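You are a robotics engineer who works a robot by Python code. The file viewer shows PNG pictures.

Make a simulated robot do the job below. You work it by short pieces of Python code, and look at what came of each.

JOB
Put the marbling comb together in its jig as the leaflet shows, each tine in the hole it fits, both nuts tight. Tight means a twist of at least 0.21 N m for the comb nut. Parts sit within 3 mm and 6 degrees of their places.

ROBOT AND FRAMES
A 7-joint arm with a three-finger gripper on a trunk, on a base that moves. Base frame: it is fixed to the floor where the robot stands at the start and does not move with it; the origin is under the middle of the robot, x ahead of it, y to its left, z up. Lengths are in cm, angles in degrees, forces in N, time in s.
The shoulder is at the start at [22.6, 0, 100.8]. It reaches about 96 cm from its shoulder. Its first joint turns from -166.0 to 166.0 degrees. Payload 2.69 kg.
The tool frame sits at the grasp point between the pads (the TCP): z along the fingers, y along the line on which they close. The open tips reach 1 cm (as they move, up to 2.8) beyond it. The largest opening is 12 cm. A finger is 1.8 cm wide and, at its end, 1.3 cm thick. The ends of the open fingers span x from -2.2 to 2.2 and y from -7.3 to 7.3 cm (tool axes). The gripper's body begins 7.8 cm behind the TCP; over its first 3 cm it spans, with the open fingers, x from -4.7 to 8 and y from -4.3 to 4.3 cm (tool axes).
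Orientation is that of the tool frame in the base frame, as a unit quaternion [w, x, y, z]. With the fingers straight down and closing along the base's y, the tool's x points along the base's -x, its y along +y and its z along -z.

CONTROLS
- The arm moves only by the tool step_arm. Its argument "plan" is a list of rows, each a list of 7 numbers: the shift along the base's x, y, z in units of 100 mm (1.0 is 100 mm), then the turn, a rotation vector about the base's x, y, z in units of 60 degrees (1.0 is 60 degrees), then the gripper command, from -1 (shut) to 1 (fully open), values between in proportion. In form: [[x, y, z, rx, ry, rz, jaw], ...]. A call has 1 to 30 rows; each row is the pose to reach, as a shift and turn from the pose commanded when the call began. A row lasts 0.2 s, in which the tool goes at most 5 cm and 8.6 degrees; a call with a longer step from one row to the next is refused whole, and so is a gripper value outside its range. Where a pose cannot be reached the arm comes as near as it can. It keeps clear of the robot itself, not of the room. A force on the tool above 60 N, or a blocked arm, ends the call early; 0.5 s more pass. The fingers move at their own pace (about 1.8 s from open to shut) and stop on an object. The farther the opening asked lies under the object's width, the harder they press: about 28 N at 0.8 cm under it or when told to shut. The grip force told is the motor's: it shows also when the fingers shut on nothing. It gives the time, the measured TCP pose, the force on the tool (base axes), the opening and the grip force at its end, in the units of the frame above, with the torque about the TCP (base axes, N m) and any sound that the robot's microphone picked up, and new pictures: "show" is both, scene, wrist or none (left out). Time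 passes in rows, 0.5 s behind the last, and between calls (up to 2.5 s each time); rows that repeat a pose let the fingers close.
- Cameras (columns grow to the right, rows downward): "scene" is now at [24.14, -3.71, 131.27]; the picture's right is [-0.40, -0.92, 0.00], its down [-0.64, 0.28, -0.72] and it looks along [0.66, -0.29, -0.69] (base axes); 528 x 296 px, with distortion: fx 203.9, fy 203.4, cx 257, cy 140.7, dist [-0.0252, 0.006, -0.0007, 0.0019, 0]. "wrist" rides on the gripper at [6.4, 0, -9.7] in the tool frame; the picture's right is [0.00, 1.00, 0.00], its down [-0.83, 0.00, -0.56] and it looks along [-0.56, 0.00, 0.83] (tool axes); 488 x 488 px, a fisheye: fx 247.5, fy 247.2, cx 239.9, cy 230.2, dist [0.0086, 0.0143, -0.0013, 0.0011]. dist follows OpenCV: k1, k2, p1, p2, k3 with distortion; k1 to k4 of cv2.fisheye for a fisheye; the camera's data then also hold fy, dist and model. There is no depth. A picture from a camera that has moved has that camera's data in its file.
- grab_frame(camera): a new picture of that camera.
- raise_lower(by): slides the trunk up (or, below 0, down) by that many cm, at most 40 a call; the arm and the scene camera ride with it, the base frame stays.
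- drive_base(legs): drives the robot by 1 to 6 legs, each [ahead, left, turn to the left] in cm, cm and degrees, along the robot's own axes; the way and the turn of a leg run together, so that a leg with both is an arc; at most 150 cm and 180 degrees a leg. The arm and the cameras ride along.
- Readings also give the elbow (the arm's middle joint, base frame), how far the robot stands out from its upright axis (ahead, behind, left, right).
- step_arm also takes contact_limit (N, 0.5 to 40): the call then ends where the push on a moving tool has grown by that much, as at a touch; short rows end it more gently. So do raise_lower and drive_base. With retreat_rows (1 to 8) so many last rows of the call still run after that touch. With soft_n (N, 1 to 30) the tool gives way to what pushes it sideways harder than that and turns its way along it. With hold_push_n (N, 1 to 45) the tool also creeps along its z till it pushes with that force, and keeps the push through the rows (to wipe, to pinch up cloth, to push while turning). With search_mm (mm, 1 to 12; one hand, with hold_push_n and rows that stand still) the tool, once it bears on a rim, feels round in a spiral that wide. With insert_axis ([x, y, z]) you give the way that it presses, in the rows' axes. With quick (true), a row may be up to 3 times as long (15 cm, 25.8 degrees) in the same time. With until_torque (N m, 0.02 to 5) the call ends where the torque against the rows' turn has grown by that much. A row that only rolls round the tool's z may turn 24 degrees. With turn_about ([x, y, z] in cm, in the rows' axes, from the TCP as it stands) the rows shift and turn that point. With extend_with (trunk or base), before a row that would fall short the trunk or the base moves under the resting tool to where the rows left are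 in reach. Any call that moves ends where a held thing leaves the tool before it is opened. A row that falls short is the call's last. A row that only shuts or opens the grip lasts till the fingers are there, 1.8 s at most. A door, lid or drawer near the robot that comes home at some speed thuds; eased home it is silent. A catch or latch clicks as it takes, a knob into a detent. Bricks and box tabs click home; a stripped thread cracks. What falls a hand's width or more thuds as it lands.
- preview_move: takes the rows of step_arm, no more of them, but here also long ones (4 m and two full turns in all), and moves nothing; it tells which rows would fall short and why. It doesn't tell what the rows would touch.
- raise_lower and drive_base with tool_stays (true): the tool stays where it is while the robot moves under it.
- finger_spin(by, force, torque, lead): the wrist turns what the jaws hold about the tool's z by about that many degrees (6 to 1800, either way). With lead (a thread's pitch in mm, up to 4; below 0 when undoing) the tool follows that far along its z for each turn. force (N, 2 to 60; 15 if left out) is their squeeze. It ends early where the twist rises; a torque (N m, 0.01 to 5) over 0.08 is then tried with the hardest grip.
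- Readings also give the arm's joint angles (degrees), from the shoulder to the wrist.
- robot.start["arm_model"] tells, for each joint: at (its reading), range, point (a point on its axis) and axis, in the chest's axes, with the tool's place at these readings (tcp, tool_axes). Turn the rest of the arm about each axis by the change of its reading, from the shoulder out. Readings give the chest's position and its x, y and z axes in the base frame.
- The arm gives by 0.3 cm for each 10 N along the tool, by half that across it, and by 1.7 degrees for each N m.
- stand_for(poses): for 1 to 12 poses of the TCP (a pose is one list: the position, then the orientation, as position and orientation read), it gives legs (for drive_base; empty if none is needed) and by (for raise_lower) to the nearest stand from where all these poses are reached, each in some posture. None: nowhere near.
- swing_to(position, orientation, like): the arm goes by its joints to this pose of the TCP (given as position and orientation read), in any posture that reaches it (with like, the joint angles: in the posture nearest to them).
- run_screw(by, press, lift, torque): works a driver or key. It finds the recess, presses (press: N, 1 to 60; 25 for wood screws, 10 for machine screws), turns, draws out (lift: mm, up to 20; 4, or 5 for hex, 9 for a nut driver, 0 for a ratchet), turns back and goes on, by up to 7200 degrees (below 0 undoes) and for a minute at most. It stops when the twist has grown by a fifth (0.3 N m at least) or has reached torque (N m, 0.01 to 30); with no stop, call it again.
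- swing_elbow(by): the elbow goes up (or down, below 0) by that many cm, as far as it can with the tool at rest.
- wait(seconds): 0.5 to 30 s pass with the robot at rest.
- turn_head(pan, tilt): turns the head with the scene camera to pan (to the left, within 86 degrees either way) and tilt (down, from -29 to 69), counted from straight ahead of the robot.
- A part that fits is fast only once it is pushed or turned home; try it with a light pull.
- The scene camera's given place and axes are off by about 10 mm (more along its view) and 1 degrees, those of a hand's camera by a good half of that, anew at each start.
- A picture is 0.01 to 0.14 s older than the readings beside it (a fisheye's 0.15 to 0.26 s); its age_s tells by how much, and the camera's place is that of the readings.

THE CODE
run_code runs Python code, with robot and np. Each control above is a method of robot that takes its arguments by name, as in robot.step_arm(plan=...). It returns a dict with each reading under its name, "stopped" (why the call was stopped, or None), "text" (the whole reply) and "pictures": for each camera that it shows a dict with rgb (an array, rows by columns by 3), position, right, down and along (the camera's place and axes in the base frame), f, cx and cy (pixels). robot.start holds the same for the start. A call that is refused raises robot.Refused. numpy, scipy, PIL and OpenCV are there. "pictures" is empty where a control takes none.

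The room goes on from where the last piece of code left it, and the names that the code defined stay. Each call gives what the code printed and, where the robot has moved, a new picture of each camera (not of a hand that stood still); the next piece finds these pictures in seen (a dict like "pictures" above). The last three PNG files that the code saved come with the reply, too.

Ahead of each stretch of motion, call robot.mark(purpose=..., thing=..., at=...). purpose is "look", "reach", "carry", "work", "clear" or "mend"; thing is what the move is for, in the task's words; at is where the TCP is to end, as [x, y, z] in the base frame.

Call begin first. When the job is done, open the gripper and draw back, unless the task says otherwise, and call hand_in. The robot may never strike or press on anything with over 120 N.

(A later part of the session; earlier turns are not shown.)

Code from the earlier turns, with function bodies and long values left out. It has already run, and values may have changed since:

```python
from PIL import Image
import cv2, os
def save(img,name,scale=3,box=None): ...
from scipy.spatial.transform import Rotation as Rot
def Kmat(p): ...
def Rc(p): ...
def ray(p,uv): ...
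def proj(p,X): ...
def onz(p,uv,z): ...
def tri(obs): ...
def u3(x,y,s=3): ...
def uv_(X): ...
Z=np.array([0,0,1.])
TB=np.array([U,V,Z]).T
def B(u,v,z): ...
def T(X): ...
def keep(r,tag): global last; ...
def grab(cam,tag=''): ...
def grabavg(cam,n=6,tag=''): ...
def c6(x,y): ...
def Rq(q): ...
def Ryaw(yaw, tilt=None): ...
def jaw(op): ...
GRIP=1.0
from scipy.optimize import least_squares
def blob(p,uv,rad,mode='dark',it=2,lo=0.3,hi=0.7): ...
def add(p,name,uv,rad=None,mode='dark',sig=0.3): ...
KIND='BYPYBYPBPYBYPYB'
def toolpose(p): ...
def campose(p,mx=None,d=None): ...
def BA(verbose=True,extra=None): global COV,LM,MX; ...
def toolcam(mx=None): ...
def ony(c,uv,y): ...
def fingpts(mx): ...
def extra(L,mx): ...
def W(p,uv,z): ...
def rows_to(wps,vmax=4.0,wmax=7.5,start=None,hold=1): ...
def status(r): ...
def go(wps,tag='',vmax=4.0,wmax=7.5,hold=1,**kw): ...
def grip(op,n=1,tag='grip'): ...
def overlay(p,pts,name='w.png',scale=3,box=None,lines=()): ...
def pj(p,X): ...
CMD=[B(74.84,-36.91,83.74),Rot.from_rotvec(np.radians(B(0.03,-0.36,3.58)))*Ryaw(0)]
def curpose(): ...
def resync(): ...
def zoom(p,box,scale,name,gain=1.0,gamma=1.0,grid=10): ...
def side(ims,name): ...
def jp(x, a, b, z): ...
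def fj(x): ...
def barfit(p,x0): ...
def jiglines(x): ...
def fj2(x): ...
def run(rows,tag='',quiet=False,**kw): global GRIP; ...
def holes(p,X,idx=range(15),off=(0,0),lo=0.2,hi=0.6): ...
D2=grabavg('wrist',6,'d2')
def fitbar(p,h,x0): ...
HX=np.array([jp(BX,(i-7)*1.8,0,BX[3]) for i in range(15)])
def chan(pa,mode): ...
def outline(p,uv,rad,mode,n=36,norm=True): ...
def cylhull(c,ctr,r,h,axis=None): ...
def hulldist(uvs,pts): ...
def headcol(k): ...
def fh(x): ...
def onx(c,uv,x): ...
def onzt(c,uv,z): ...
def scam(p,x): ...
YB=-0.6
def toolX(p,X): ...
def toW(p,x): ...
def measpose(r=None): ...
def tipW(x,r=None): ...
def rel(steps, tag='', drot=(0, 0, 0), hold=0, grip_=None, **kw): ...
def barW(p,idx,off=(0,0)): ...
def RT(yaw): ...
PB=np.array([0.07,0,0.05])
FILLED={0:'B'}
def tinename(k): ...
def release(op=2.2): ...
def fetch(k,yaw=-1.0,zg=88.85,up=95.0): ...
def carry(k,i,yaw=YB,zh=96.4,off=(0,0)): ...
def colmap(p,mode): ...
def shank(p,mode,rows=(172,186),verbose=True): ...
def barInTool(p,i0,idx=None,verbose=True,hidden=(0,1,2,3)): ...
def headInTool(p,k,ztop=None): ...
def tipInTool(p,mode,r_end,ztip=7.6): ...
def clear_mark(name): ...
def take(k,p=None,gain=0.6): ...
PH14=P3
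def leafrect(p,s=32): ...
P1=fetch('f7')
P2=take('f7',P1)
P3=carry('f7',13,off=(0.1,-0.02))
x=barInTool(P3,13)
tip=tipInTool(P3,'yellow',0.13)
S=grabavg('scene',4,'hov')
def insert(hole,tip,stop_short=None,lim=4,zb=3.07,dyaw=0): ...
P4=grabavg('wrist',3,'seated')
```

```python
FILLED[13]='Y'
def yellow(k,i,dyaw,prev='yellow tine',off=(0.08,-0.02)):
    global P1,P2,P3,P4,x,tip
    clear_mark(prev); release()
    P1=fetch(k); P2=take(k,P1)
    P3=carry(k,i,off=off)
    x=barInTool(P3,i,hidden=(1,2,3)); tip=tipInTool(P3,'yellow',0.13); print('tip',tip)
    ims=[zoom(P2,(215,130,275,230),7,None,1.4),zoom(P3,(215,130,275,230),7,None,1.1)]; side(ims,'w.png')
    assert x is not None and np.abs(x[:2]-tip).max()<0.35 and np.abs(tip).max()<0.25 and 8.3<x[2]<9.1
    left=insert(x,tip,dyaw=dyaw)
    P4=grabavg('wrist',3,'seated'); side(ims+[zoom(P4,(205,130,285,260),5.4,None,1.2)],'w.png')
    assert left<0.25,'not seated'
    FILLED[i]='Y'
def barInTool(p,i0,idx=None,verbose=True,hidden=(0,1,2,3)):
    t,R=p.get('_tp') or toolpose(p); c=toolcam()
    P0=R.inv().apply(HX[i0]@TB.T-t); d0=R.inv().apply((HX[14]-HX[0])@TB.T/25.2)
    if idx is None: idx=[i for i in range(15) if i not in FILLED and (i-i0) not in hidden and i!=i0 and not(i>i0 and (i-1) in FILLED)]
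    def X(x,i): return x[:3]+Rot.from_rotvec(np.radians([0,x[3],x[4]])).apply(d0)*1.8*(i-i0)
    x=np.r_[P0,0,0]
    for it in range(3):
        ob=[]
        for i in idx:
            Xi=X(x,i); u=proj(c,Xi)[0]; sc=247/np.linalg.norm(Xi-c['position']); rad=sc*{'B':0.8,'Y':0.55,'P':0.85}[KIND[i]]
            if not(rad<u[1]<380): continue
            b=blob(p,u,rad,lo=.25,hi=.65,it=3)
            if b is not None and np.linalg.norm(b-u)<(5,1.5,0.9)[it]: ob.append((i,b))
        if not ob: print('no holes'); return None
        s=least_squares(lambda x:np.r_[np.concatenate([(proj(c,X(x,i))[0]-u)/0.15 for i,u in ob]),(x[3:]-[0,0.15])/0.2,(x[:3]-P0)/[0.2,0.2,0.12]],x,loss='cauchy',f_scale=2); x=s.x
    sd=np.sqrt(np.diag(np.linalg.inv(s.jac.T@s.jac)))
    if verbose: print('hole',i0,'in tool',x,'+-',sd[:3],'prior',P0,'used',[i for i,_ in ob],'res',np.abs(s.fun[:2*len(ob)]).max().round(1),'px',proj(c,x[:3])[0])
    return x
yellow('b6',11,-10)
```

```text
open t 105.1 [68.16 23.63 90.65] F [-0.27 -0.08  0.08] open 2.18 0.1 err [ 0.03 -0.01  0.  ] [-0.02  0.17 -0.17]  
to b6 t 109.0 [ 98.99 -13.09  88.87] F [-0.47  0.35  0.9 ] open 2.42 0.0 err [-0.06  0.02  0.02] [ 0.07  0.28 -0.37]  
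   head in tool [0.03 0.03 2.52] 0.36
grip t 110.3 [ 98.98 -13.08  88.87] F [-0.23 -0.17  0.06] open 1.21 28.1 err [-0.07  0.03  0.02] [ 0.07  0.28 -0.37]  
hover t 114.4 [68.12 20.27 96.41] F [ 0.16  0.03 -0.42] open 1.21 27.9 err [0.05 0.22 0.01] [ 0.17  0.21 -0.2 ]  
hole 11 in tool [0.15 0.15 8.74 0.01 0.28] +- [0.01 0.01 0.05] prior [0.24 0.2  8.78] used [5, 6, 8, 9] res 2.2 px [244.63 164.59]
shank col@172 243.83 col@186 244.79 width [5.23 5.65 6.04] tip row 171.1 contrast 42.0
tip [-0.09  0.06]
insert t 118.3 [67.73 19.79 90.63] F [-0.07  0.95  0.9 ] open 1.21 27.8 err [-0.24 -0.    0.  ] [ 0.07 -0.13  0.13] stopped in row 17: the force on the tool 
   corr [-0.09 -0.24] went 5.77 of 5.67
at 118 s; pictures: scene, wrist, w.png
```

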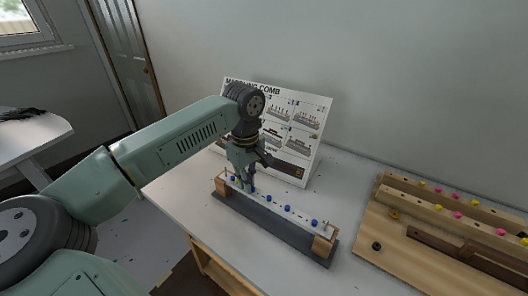

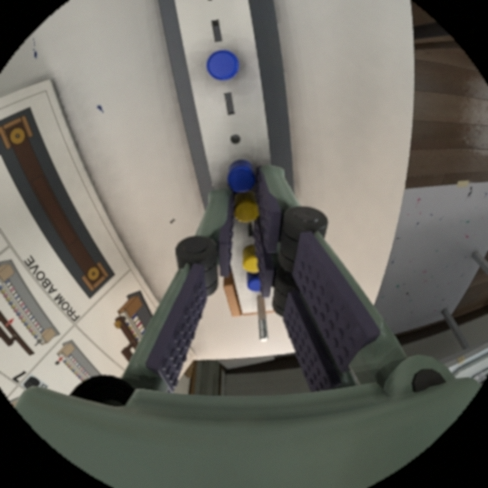

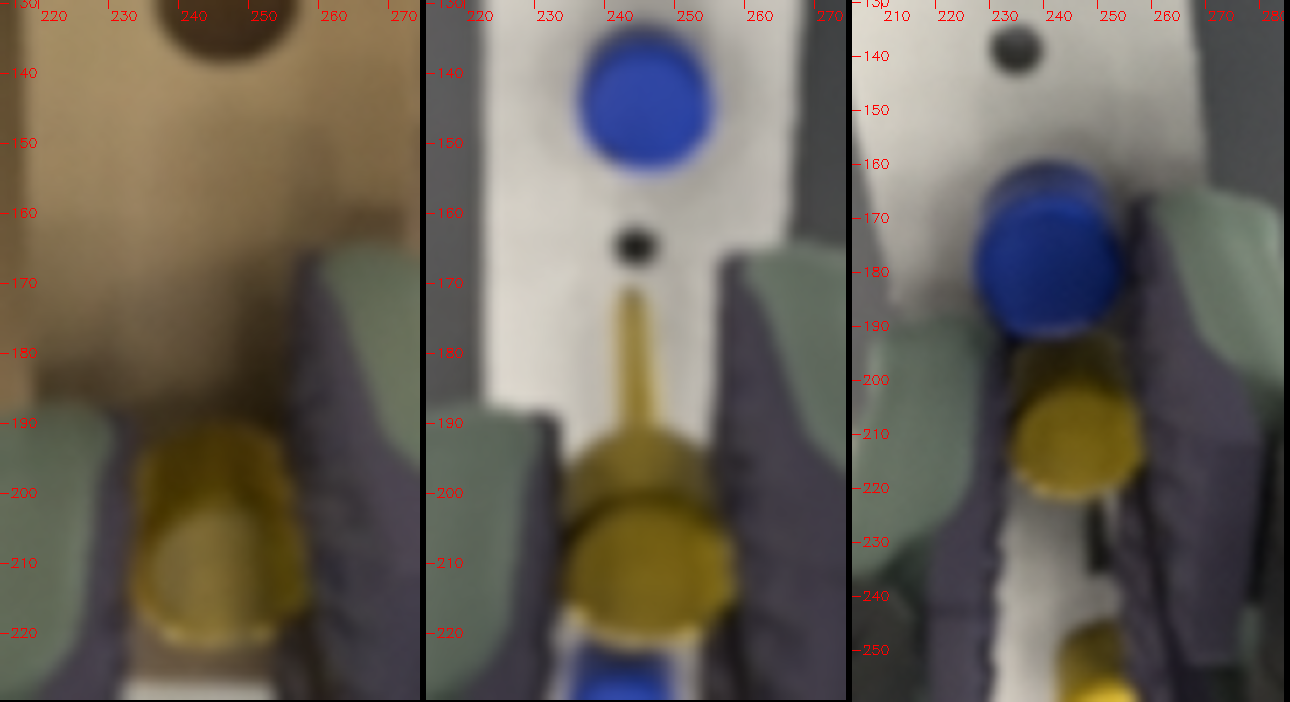

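```python
yellow('f4',9,10,off=(0.05,-0.08))
```

```text
open t 118.8 [67.97 19.77 90.73] F [ 0.22 -0.18  0.12] open 2.18 0.1 err [ 0.01 -0.02  0.1 ] [ 0.07 -0.13  0.13]  
to f4 t 123.2 [ 91.3  -25.05  88.82] F [ 0.04 -0.63  0.3 ] open 2.38 0.1 err [-0.04 -0.1  -0.03] [-0.21  0.06  0.04]  
   head in tool [-0.08  0.09  2.52] 0.63
grip t 124.2 [ 91.3  -25.04  88.82] F [ 0.14  0.06 -0.3 ] open 1.21 21.4 err [-0.04 -0.09 -0.03] [-0.21  0.06  0.04]  
hover t 128.3 [67.93 16.28 96.34] F [0.18 0.5  0.23] open 1.21 20.6 err [-0.07 -0.1  -0.06] [-0.28 -0.04 -0.1 ]  
hole 9 in tool [-0.02  0.17  8.71 -0.02  0.23] +- [0.01 0.01 0.04] prior [-0.19  0.09  8.71] used [3, 5, 6, 8] res 1.5 px [244.89 166.8 ]
shank col@172 243.55 col@186 244.45 width [5.57 5.79 5.24] tip row 171.4 contrast 41.0
tip [-0.12  0.04]
insert t 132.3 [67.88 16.34 90.77] F [-0.73 -0.84  0.2 ] open 1.21 21.0 err [-0.02  0.04  0.  ] [ 0.03  0.01 -0.34] stopped in row 17: the force on the tool 
   corr [-0.13 -0.1 ] went 5.63 of 5.64
at 132 s; pictures: scene, wrist, w.png
```

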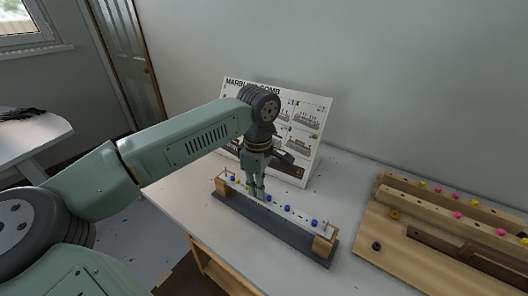

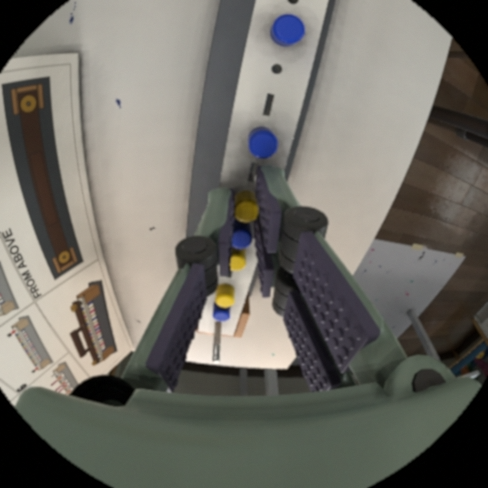

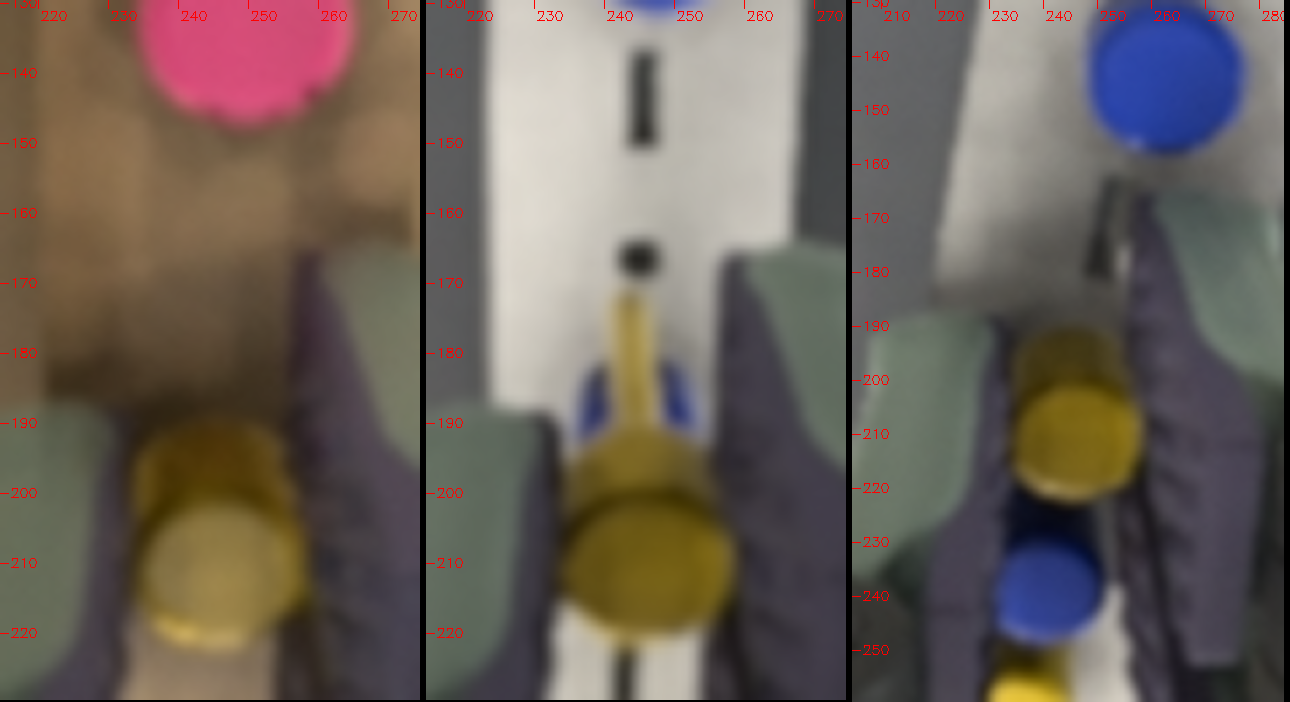

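```python
def yellow(k,i,dyaw,prev='yellow tine',off=(0.0,-0.1)):
    global P1,P2,P3,P4,x,tip
    clear_mark(prev); release()
    P1=fetch(k); P2=take(k,P1)
    P3=carry(k,i,off=off)
    x=barInTool(P3,i,hidden=(1,2,3)); tip=tipInTool(P3,'yellow',0.09); print('tip',tip)
    ims=[zoom(P2,(215,130,275,230),7,None,1.4),zoom(P3,(215,130,275,230),7,None,1.1)]; side(ims,'w.png')
    assert x is not None and np.abs(x[:2]-tip).max()<0.35 and np.abs(tip).max()<0.25 and 8.3<x[2]<9.1
    left=insert(x,tip,dyaw=dyaw)
    P4=grabavg('wrist',3,'seated'); side(ims+[zoom(P4,(205,130,285,260),5.4,None,1.2)],'w.png')
    assert left<0.25,'not seated'
    FILLED[i]='Y'
yellow('b4',5,-10)
```

```text
open t 132.8 [67.88 16.33 90.76] F [0.21 0.6  0.12] open 2.22 0.1 err [-0.02  0.03 -0.01] [ 0.03  0.01 -0.34]  
to b4 t 136.8 [ 98.68 -21.19  88.84] F [ 0.21 -0.24  0.4 ] open 2.41 0.1 err [-0.21 -0.08 -0.01] [0.17 0.21 0.04]  
   head in tool [ 0.02 -0.04  2.52] 0.55
grip t 138.1 [ 98.69 -21.24  88.76] F [-0.77  0.55  0.4 ] open 1.22 20.1 err [-0.25 -0.1  -0.09] [ 0.14  0.37 -0.21]  
hover t 142.0 [67.77  9.14 96.27] F [ 0.1  -0.2   0.25] open 1.22 19.7 err [-0.11 -0.02 -0.13] [-0.15  0.15  0.06]  
hole 5 in tool [-0.04  0.09  8.59  0.01  0.1 ] +- [0.01 0.02 0.07] prior [-0.12 -0.03  8.64] used [1, 2, 3] res 0.8 px [243.81 167.55]
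shank col@172 243.62 col@186 244.62 width [5.56 5.78 5.96] tip row 170.3 contrast 56.0
tip [0.01 0.04]
insert t 145.8 [67.68  9.4  90.8 ] F [-0.6  0.4  0.3] open 1.22 20.4 err [-0.16  0.19  0.  ] [-0.21  0.25  0.13] stopped in row 17: the force on the tool 
   corr [-0.04  0.05] went 5.6 of 5.52
at 146 s; pictures: scene, wrist, w.png
```

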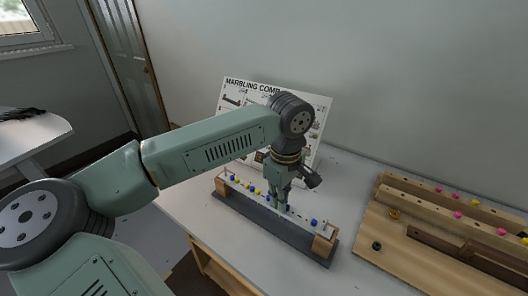

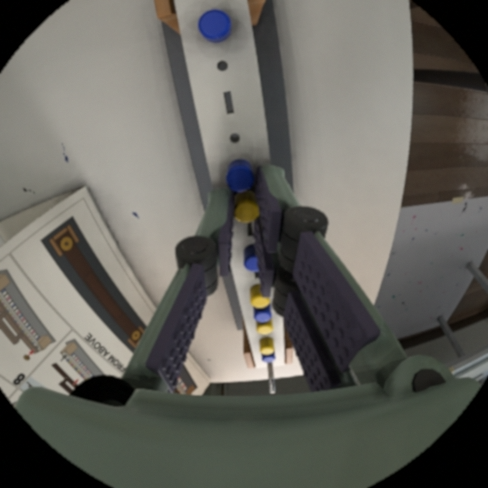

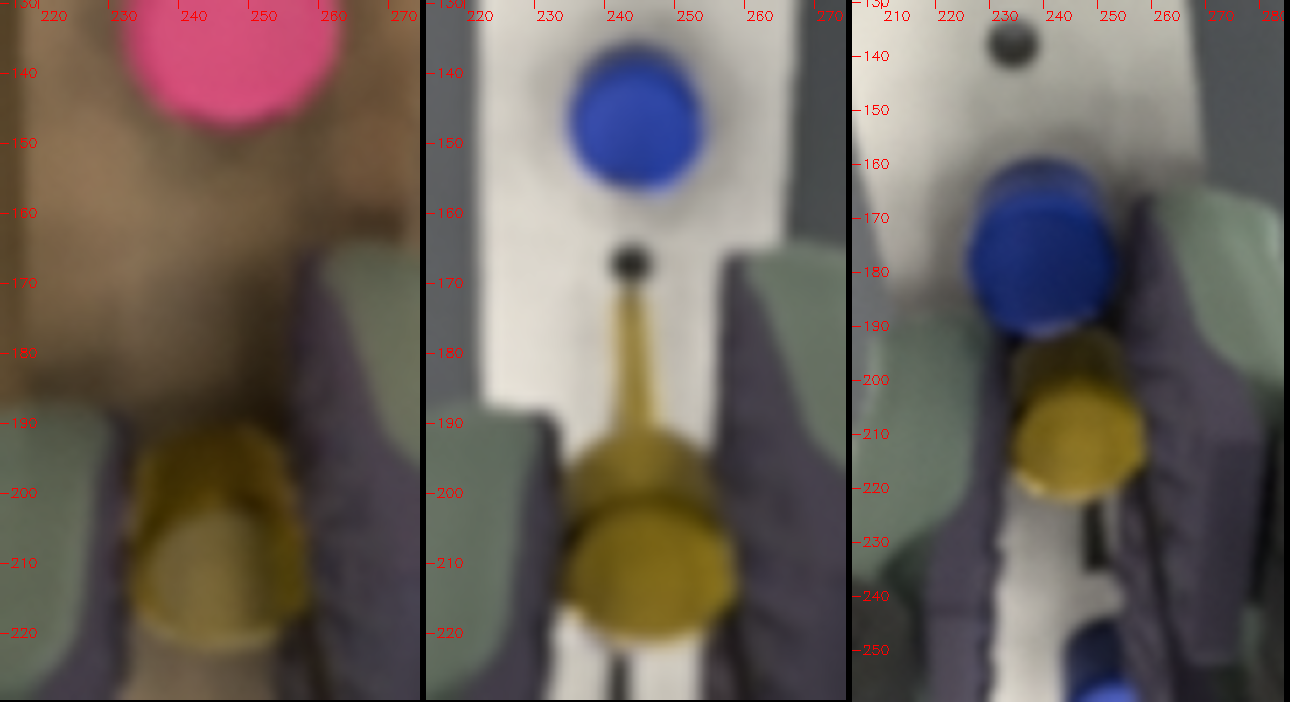

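```python
def barInTool(p,i0,idx=None,verbose=True,hidden=(0,1,2,3),zp=None):
    t,R=p.get('_tp') or toolpose(p); c=toolcam()
    P0=R.inv().apply(HX[i0]@TB.T-t); d0=R.inv().apply((HX[14]-HX[0])@TB.T/25.2)
    P0[2]=0.4*P0[2]+0.6*(T(CMD[0])[2]-87.72)
    if idx is None: idx=[i for i in range(15) if i not in FILLED and (i-i0) not in hidden and not(i>i0 and (i-1) in FILLED)]
    def X(x,i): return x[:3]+Rot.from_rotvec(np.radians([0,x[3],x[4]])).apply(d0)*1.8*(i-i0)
    x=np.r_[P0,0,0]
    for it in range(3):
        ob=[]
        for i in idx:
            Xi=X(x,i); u=proj(c,Xi)[0]; sc=247/np.linalg.norm(Xi-c['position']); rad=sc*{'B':0.8,'Y':0.55,'P':0.85}[KIND[i]]
            if not(rad<u[1]<380): continue
            b=blob(p,u,rad,lo=.25,hi=.65,it=3) if i!=i0 else blob(p,u,rad,lo=.55,hi=.8,it=3)
            if b is not None and np.linalg.norm(b-u)<(5,1.5,0.9)[it]: ob.append((i,b))
        if not ob: print('no holes'); return None
        s=least_squares(lambda x:np.r_[np.concatenate([(proj(c,X(x,i))[0]-u)/(0.15 if i!=i0 else 0.3) for i,u in ob]),(x[3:]-[0,0.15])/0.2,(x[:3]-P0)/[0.25,0.25,0.08]],x,loss='cauchy',f_scale=2); x=s.x
    sd=np.sqrt(np.diag(np.linalg.inv(s.jac.T@s.jac)))
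    if verbose: print('hole',i0,'in tool',x,'+-',sd[:3],'prior',P0,'used',[i for i,_ in ob],'res',np.abs(s.fun[:2*len(ob)]).max().round(1),'px',proj(c,x[:3])[0])
    return x
yellow('b1',3,10,off=(0.0,-0.05))
```

```text
open t 146.4 [67.85  9.18 90.74] F [ 0.2  -0.08 -0.29] open 2.22 0.1 err [ 0.02 -0.03 -0.06] [-0.21  0.25  0.13]  
to b1 t 150.6 [ 98.57 -33.03  88.71] F [ 0.02 -0.32  0.9 ] open 2.41 0.2 err [-0.08  0.08 -0.14] [-0.12 -0.01  0.04]  
   head in tool [-0.14 -0.    2.52] 0.72
grip t 151.8 [ 98.62 -33.    88.71] F [1.2 0.5 1.3] open 1.3 21.8 err [-0.06  0.04 -0.14] [-0.12 -0.01  0.04]  
hover t 155.9 [67.6   5.62 96.12] F [-0.07  0.31  0.24] open 1.3 21.4 err [-0.24  0.01 -0.28] [-0.12 -0.01 -0.36]  
hole 3 in tool [-0.11  0.11  8.52 -0.01  0.19] +- [0.03 0.01 0.1 ] prior [-0.04 -0.14  8.6 ] used [1, 2, 3] res 1.7 px [244.17 168.74]
shank col@172 244.27 col@186 244.69 width [5.44 5.71 5.31] tip row 170.8 contrast 37.0
tip [-0.03  0.1 ]
insert t 159.8 [67.76  5.76 90.66] F [-0.01  0.54 -0.1 ] open 1.3 21.4 err [-0.06  0.04  0.  ] [-0.02  0.17 -0.01] stopped in row 17: the force on the tool 
   corr [-0.02  0.08] went 5.74 of 5.45
at 160 s; pictures: scene, wrist, w.png
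```

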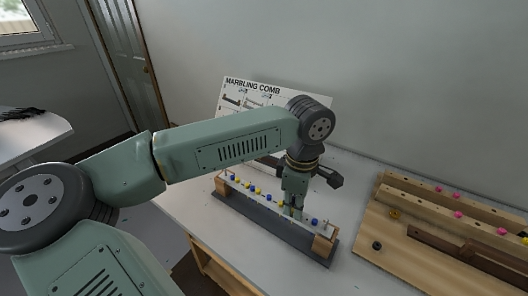

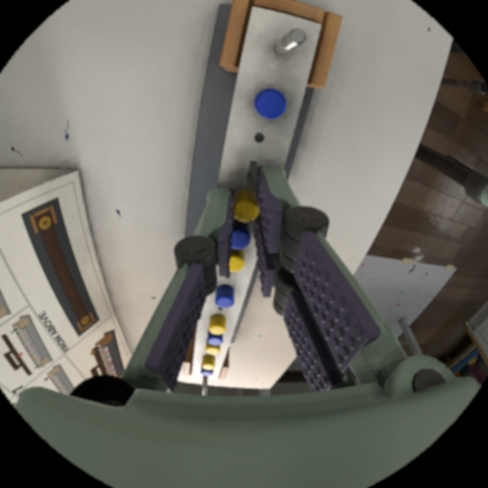

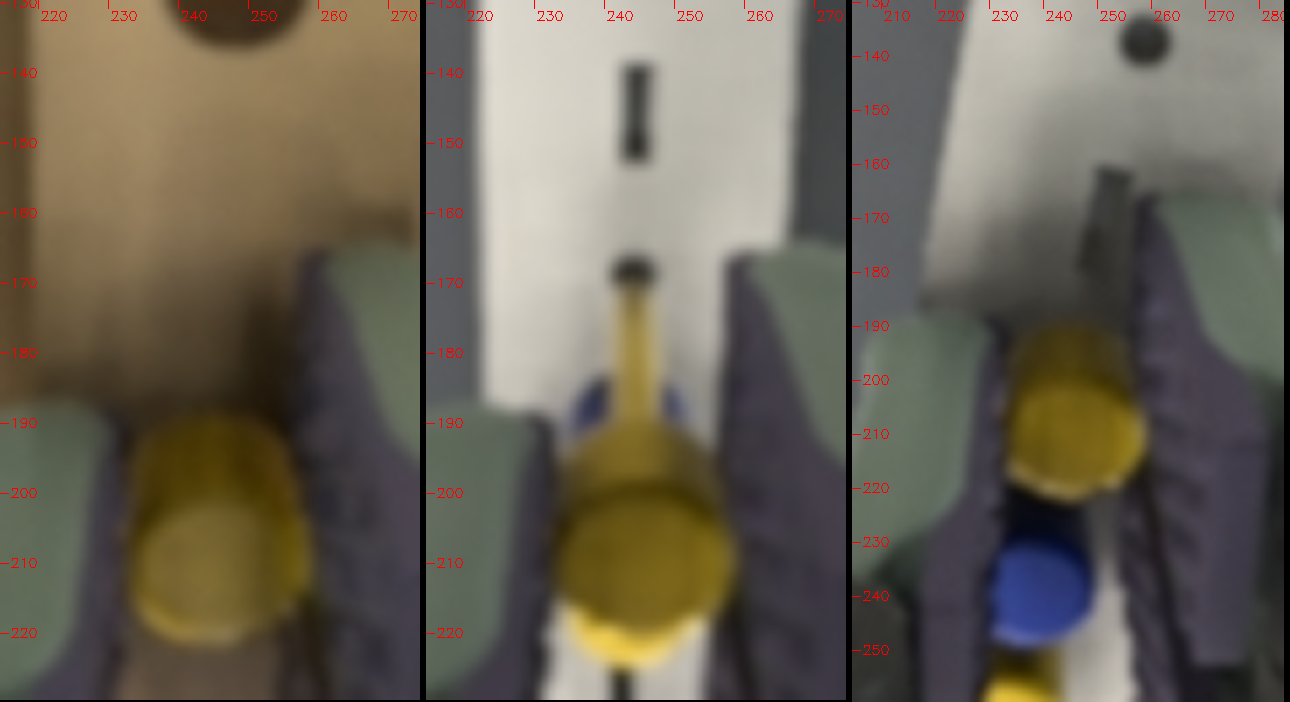

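```python
yellow('f0',1,-10,off=(0.02,-0.03)); PF0=P2; save(P2['rgb'],'w2.png',2)
```

```text
open t 160.8 [67.75  5.75 90.67] F [0.06 0.02 0.23] open 2.14 0.1 err [-0.07  0.04  0.01] [-0.02  0.17 -0.01]  
to f0 t 165.2 [ 90.85 -40.99  88.79] F [ 0.24 -0.33 -0.3 ] open 2.39 0.1 err [-0.17 -0.04 -0.06] [-0.15  0.15 -0.11]  
   head in tool [-0.12  0.05  2.52] 0.96
grip t 166.4 [ 91.03 -40.85  88.78] F [ 0.75 -0.23  0.2 ] open 1.28 23.8 err [ 0.01  0.03 -0.07] [-0.15  0.15 -0.11]  
hover t 170.5 [67.67  1.91 96.48] F [-0.55  0.1  -0.05] open 1.28 24.0 err [-0.15 -0.13  0.08] [-0.02  0.34 -0.1 ]  
hole 1 in tool [-0.04 -0.05  8.75  0.    0.15] +- [0.04 0.02 0.08] prior [-0.13 -0.09  8.75] used [1] res 0.0 px [241.99 166.92]
shank col@172 243.36 col@186 243.86 width [5.43 5.65 6.54] tip row 168.7 contrast 54.0
tip [0.13 0.02]
insert t 174.2 [67.82  2.16 90.73] F [-0.18 -0.08  1.2 ] open 1.28 22.8 err [-0.1  -0.05  0.  ] [0.06 0.03 0.23] stopped in row 16: the force on the tool 
   corr [0.07 0.17] went 5.67 of 5.68
at 174 s; pictures: scene, wrist, w.png, w2.png
```

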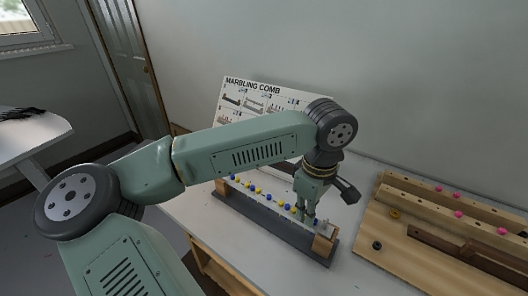

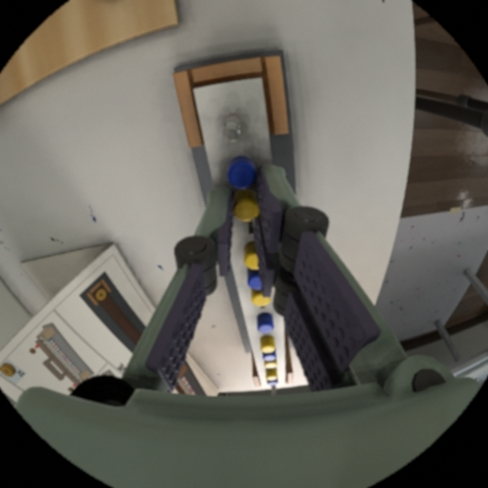

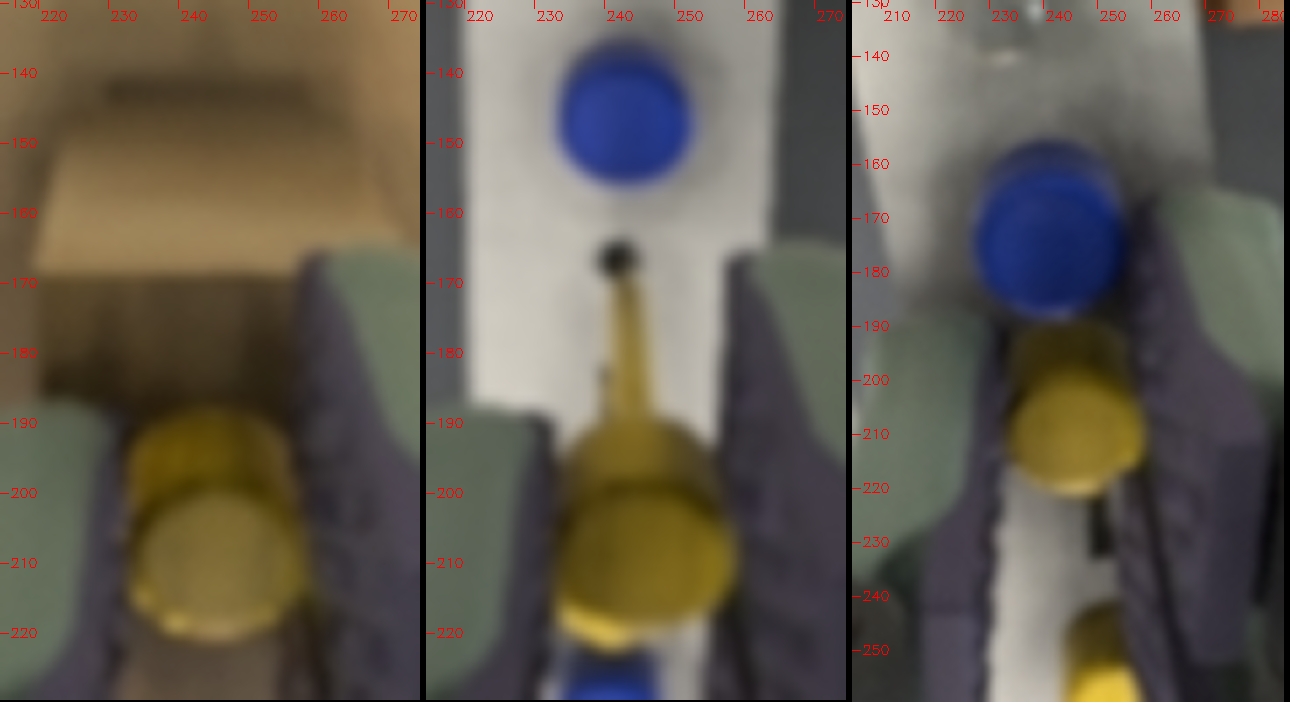

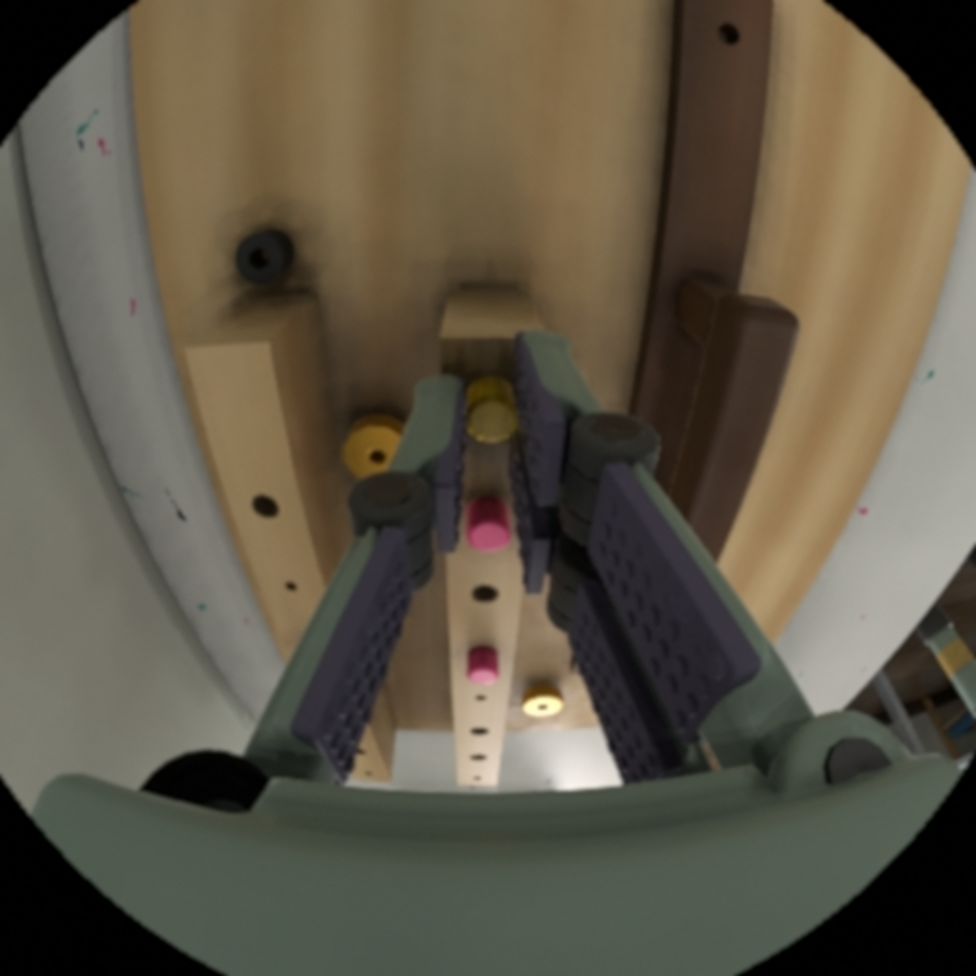

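```python
def take(k,p=None,gain=0.6,ztop=1.92):
    d=np.zeros(3)
    if p is not None:
        h,e=headInTool(p,k,ztop); d=CMD[1].apply([h[0]+0.07,h[1]-0.04,0])*gain
        print('   head in tool',h,round(e,2))
        if np.linalg.norm(d)>0.35: raise RuntimeError('head far off')
        if np.linalg.norm(d)<0.055: d*=0
    row=[float(x) for x in d/10]+[0,0,0]
    run([row+[jaw(1.8)],row+[jaw(0.4)]] if d.any() else [row+[jaw(0.4)]],'grip',quiet=True)
    assert 1.05<last['opening']<1.45 and last['grasp_force']>10, 'grip'
    return grabavg('wrist',4,'held '+k)
clear_mark('yellow tine'); release()
P1=fetch('f3',zg=89.07); P2=take('f3',P1,ztop=2.12)
p0=T(CMD[0]); robot.mark(purpose='carry',thing='pink tine',at=list(B(HX[12][0],HX[12][1],91.9)))
go([((p0[0],p0[1],p0[2]+5.8),CMD[1],GRIP,2.2),((p0[0]-0.8,p0[1]+2.5,97),CMD[1],GRIP,3)],'lift',hold=2,quiet=True)
P5=grabavg('wrist',6,'pinklift'); zoom(P5,(205,100,285,240),9,'w.png',1.3)
S=grabavg('scene',4,'hov'); zoom(S,(400,130,500,230),10,'s.png',1.3)
```

```text
open t 174.7 [67.82  2.16 90.73] F [ 0.04 -0.01  0.27] open 2.16 0.1 err [-0.1  -0.05  0.  ] [0.06 0.03 0.23]  
to f3 t 178.3 [ 91.1  -28.95  89.16] F [0.57 0.45 0.3 ] open 2.38 0.1 err [-0.16 -0.    0.09] [-0.18  0.31  0.04]  
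   head in tool [-0.    0.02  2.72] 0.25
grip t 179.3 [ 91.11 -28.98  89.16] F [ 0.3  -0.57  0.1 ] open 1.24 20.0 err [-0.15 -0.03  0.09] [-0.24  0.21  0.04]  
lift t 181.0 [ 90.41 -26.52  97.03] F [-0.1  -0.15  0.06] open 1.2 19.4 err [-0.05 -0.07  0.03] [-0.18  0.31  0.04]
at 181 s; pictures: scene, wrist, w.png, s.png
```

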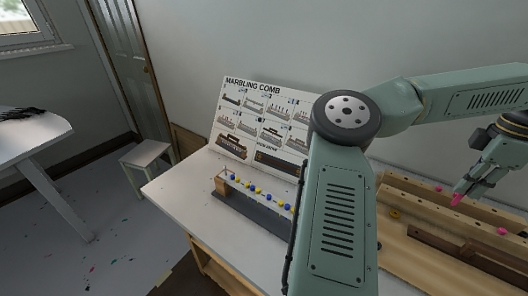

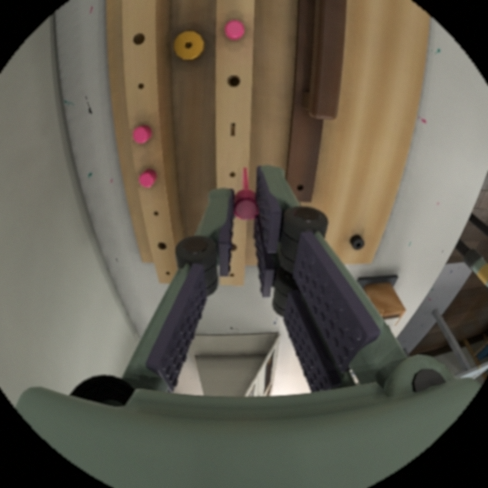

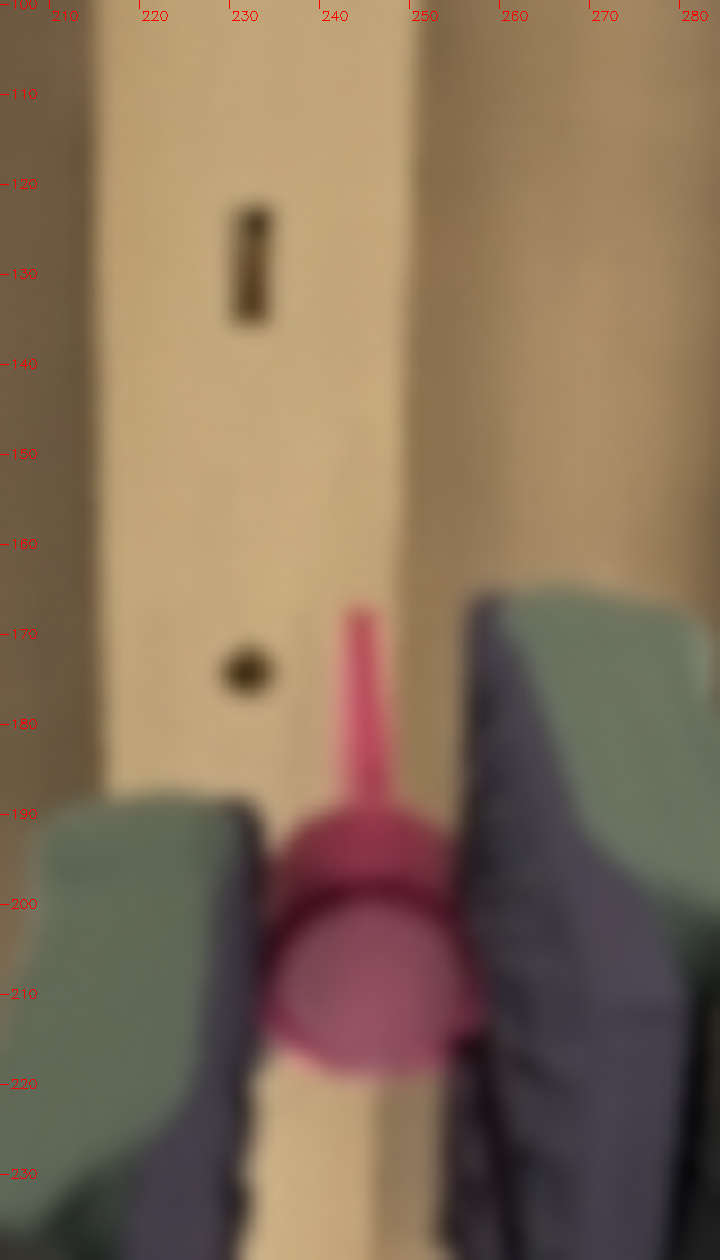

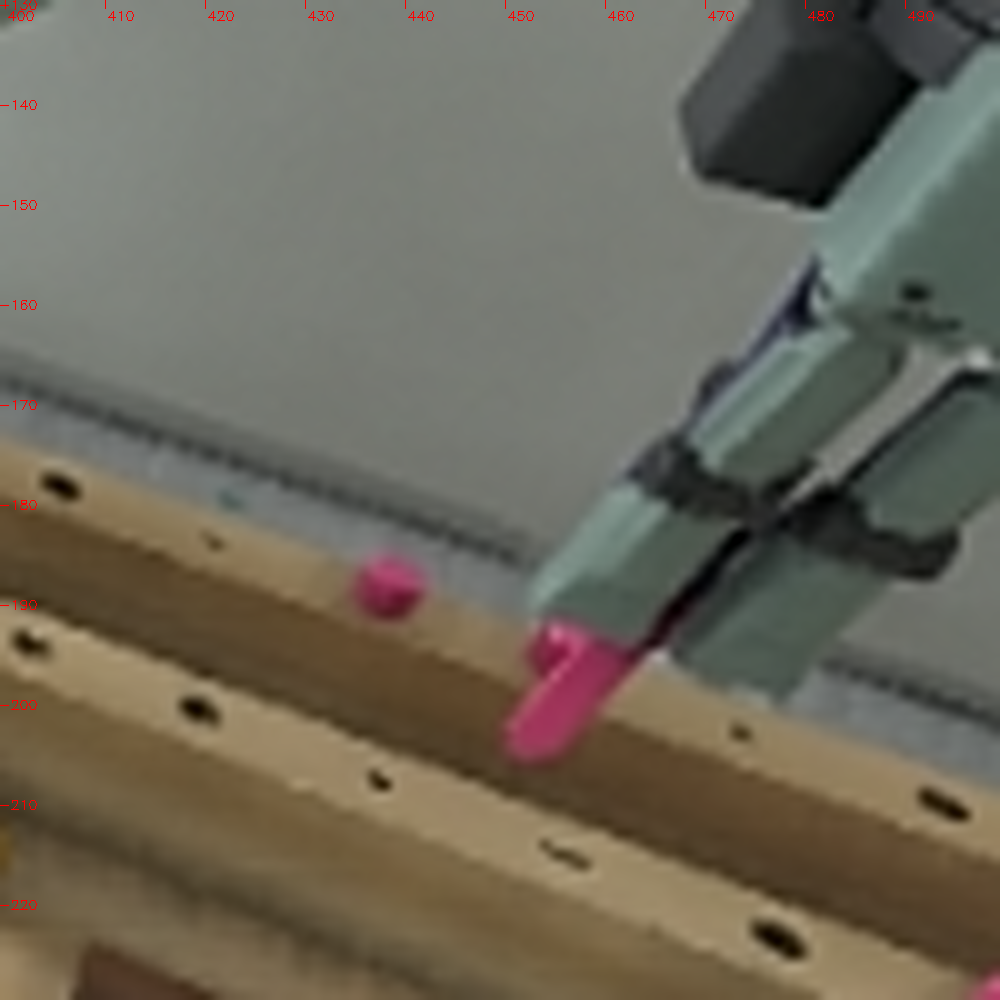

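```python
tipInTool(P5,'pink',0,7.85); print(tipInTool(P5,'pink',0,7.85))
def carry(k,i,yaw=YB,zh=96.4,off=(0,0),lifted=False):
    H=HX[i]+PB+[off[0],off[1],0]; p0=T(CMD[0]); dz=zh-96.4
    robot.mark(purpose='carry',thing=tinename(k),at=list(B(HX[i][0],HX[i][1],91.85)))
    wps=[] if lifted else [((p0[0],p0[1],p0[2]+5.8),CMD[1],GRIP,2.2),((p0[0]-1.5,p0[1]+2,97.5+dz),CMD[1],GRIP,3.5)]
    if H[1]>8: wps.append(((76,4,98.5+dz),RT(yaw),GRIP))
    wps+=[((H[0]+2.5,H[1]-1.5,98.4+dz),RT(yaw),GRIP),((H[0],H[1],97.7+dz),RT(yaw),GRIP,2),((H[0],H[1],zh),RT(yaw),GRIP,1.0)]
    go(wps,'hover',vmax=4.5,hold=2,quiet=True)
    return grabavg('wrist',6,f'hover {k} {i}')
P3=carry('f3',12,zh=96.7,off=(0.1,-0.05),lifted=True)
x=barInTool(P3,12,idx=[6,8]); print(tipInTool(P3,'pink',0,7.85))
zoom(P3,(215,120,275,230),10,'w.png',1.1)
```

```text
shank col@172 244.71 col@186 245.25 width [5.14 5.48 5.99] tip row 167.5 contrast 56.0
shank col@172 244.71 col@186 245.25 width [5.14 5.48 5.99] tip row 167.5 contrast 56.0
[0.23 0.12]
hover t 184.7 [67.9  21.94 96.55] F [ 0.09 -0.07  0.24] open 1.2 19.2 err [-0.21  0.13 -0.15] [0.07 0.28 0.06]  
hole 12 in tool [ 0.06 -0.07  8.88  0.08  0.16] +- [0.01 0.02 0.07] prior [ 0.11 -0.05  8.96] used [6, 8] res 0.6 px [241.76 165.08]
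shank col@172 244.67 col@186 244.73 width [4.79 5.45 6.73] tip row 167.8 contrast 59.0
[0.2  0.13]
at 185 s; pictures: scene, wrist, w.png
```

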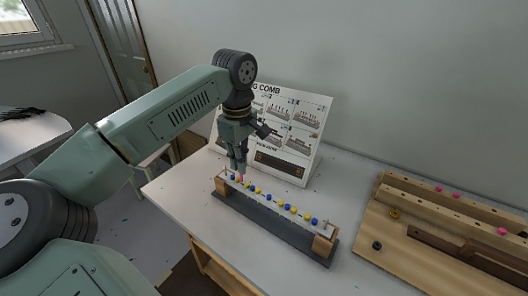

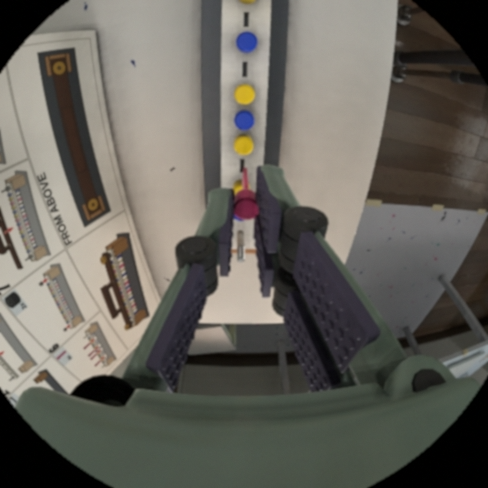

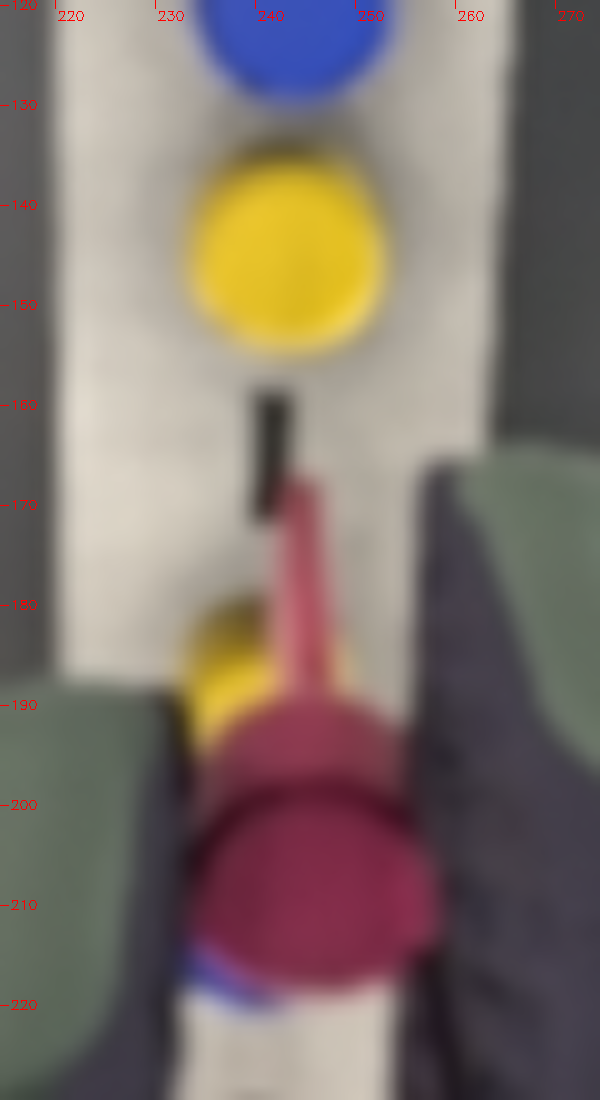

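```python
def insert_pink(hole,tip,lim=4):
    d=T(CMD[1].apply([hole[0]-tip[0],hole[1]-tip[1],0])); tr=hole[2]-4.15; gap=hole[2]-7.92
    p0=T(CMD[0]); R0=CMD[1]
    def P(dz): return p0+[d[0],d[1],-dz]
    wps=[(P(max(gap-0.55,0.15)),R0,GRIP,0.4),(P(gap+0.5),R0,GRIP,0.3),(P(tr),R0,GRIP,0.5)]
    r=go(wps,'insert',hold=1,contact_limit=lim,quiet=True); went=p0[2]-T(CMD[0])[2]
    print('   corr',d[:2],'went',round(went,2),'of',round(tr,2)); return tr-went
left=insert_pink(x,(-0.05,0.12))
P4=grabavg('wrist',3,'seated'); zoom(P4,(205,120,285,270),6,'w.png',1.2)
```

```text
insert t 186.4 [68.08 21.67 95.76] F [ 0.23 -0.55  0.7 ] open 1.2 19.5 err [-0.21 -0.04  0.  ] [0.07 0.28 0.06] stopped in row 6: the force on the tool  
   corr [ 0.18 -0.11] went 0.94 of 4.73
at 186 s; pictures: scene, wrist, w.png
```

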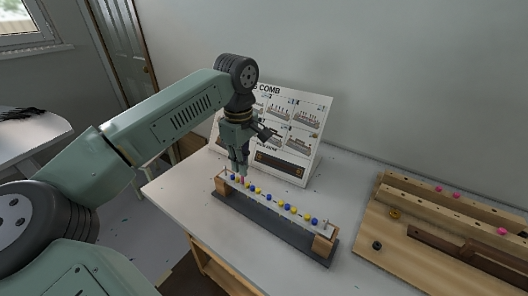

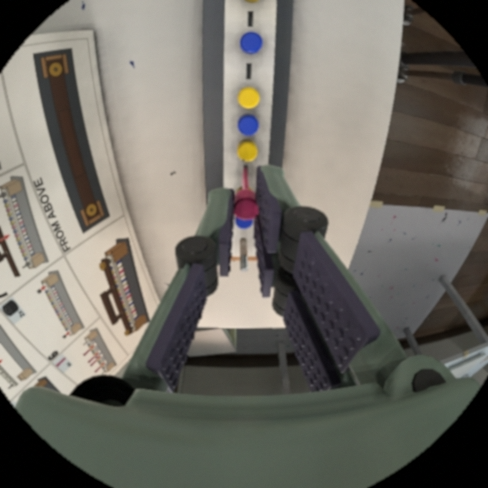

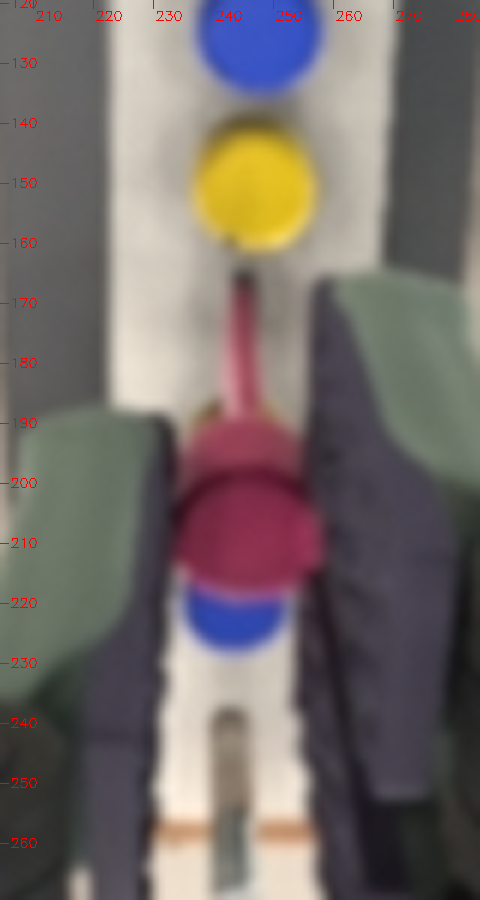

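```python
P4=grabavg('wrist',10,'rim')
x=barInTool(P4,12,idx=[6,8]); c=toolcam()
print(tipInTool(P4,'pink',0,x[2]))
a=P4['avg']; print(np.round(a[160:174,245].T))
print('slot near end px',proj(c,x[:3]+[0.53,0,0]))
print(np.round(a[165,240:251].mean(1)),np.round(a[172,240:251,0]-a[172,240:251,1]))
zoom(P4,(230,155,260,195),24,'w.png',1.1)
S=grabavg('scene',8,'rim'); zoom(S,(228,165,258,195),28,'s.png',1.1)
```

```text
hole 12 in tool [-0.11  0.17  8.03  0.06  0.17] +- [0.01 0.02 0.06] prior [-0.17  0.13  8.08] used [6, 8] res 0.4 px [245.14 171.  ]
shank col@172 244.58 col@186 245.15 width [4.89 5.47 6.01] tip row 169.5 contrast 29.0
[0.01 0.12]
[[167. 149. 128. 113.  97.  78.  65.  71.  82.  91.  98. 104. 110. 113.]
 [145. 132. 116. 105.  92.  72.  54.  50.  51.  52.  53.  55.  57.  57.]
 [ 72.  84.  90.  92.  84.  67.  52.  50.  54.  57.  59.  63.  66.  68.]]
slot near end px [[245.32 164.22]]
[136. 132. 122. 104.  83.  72.  75.  86. 100. 109. 112.] [ 8. 14. 25. 38. 50. 53. 46. 32. 17. 10.  6.]
at 186 s; pictures: w.png, s.png
```

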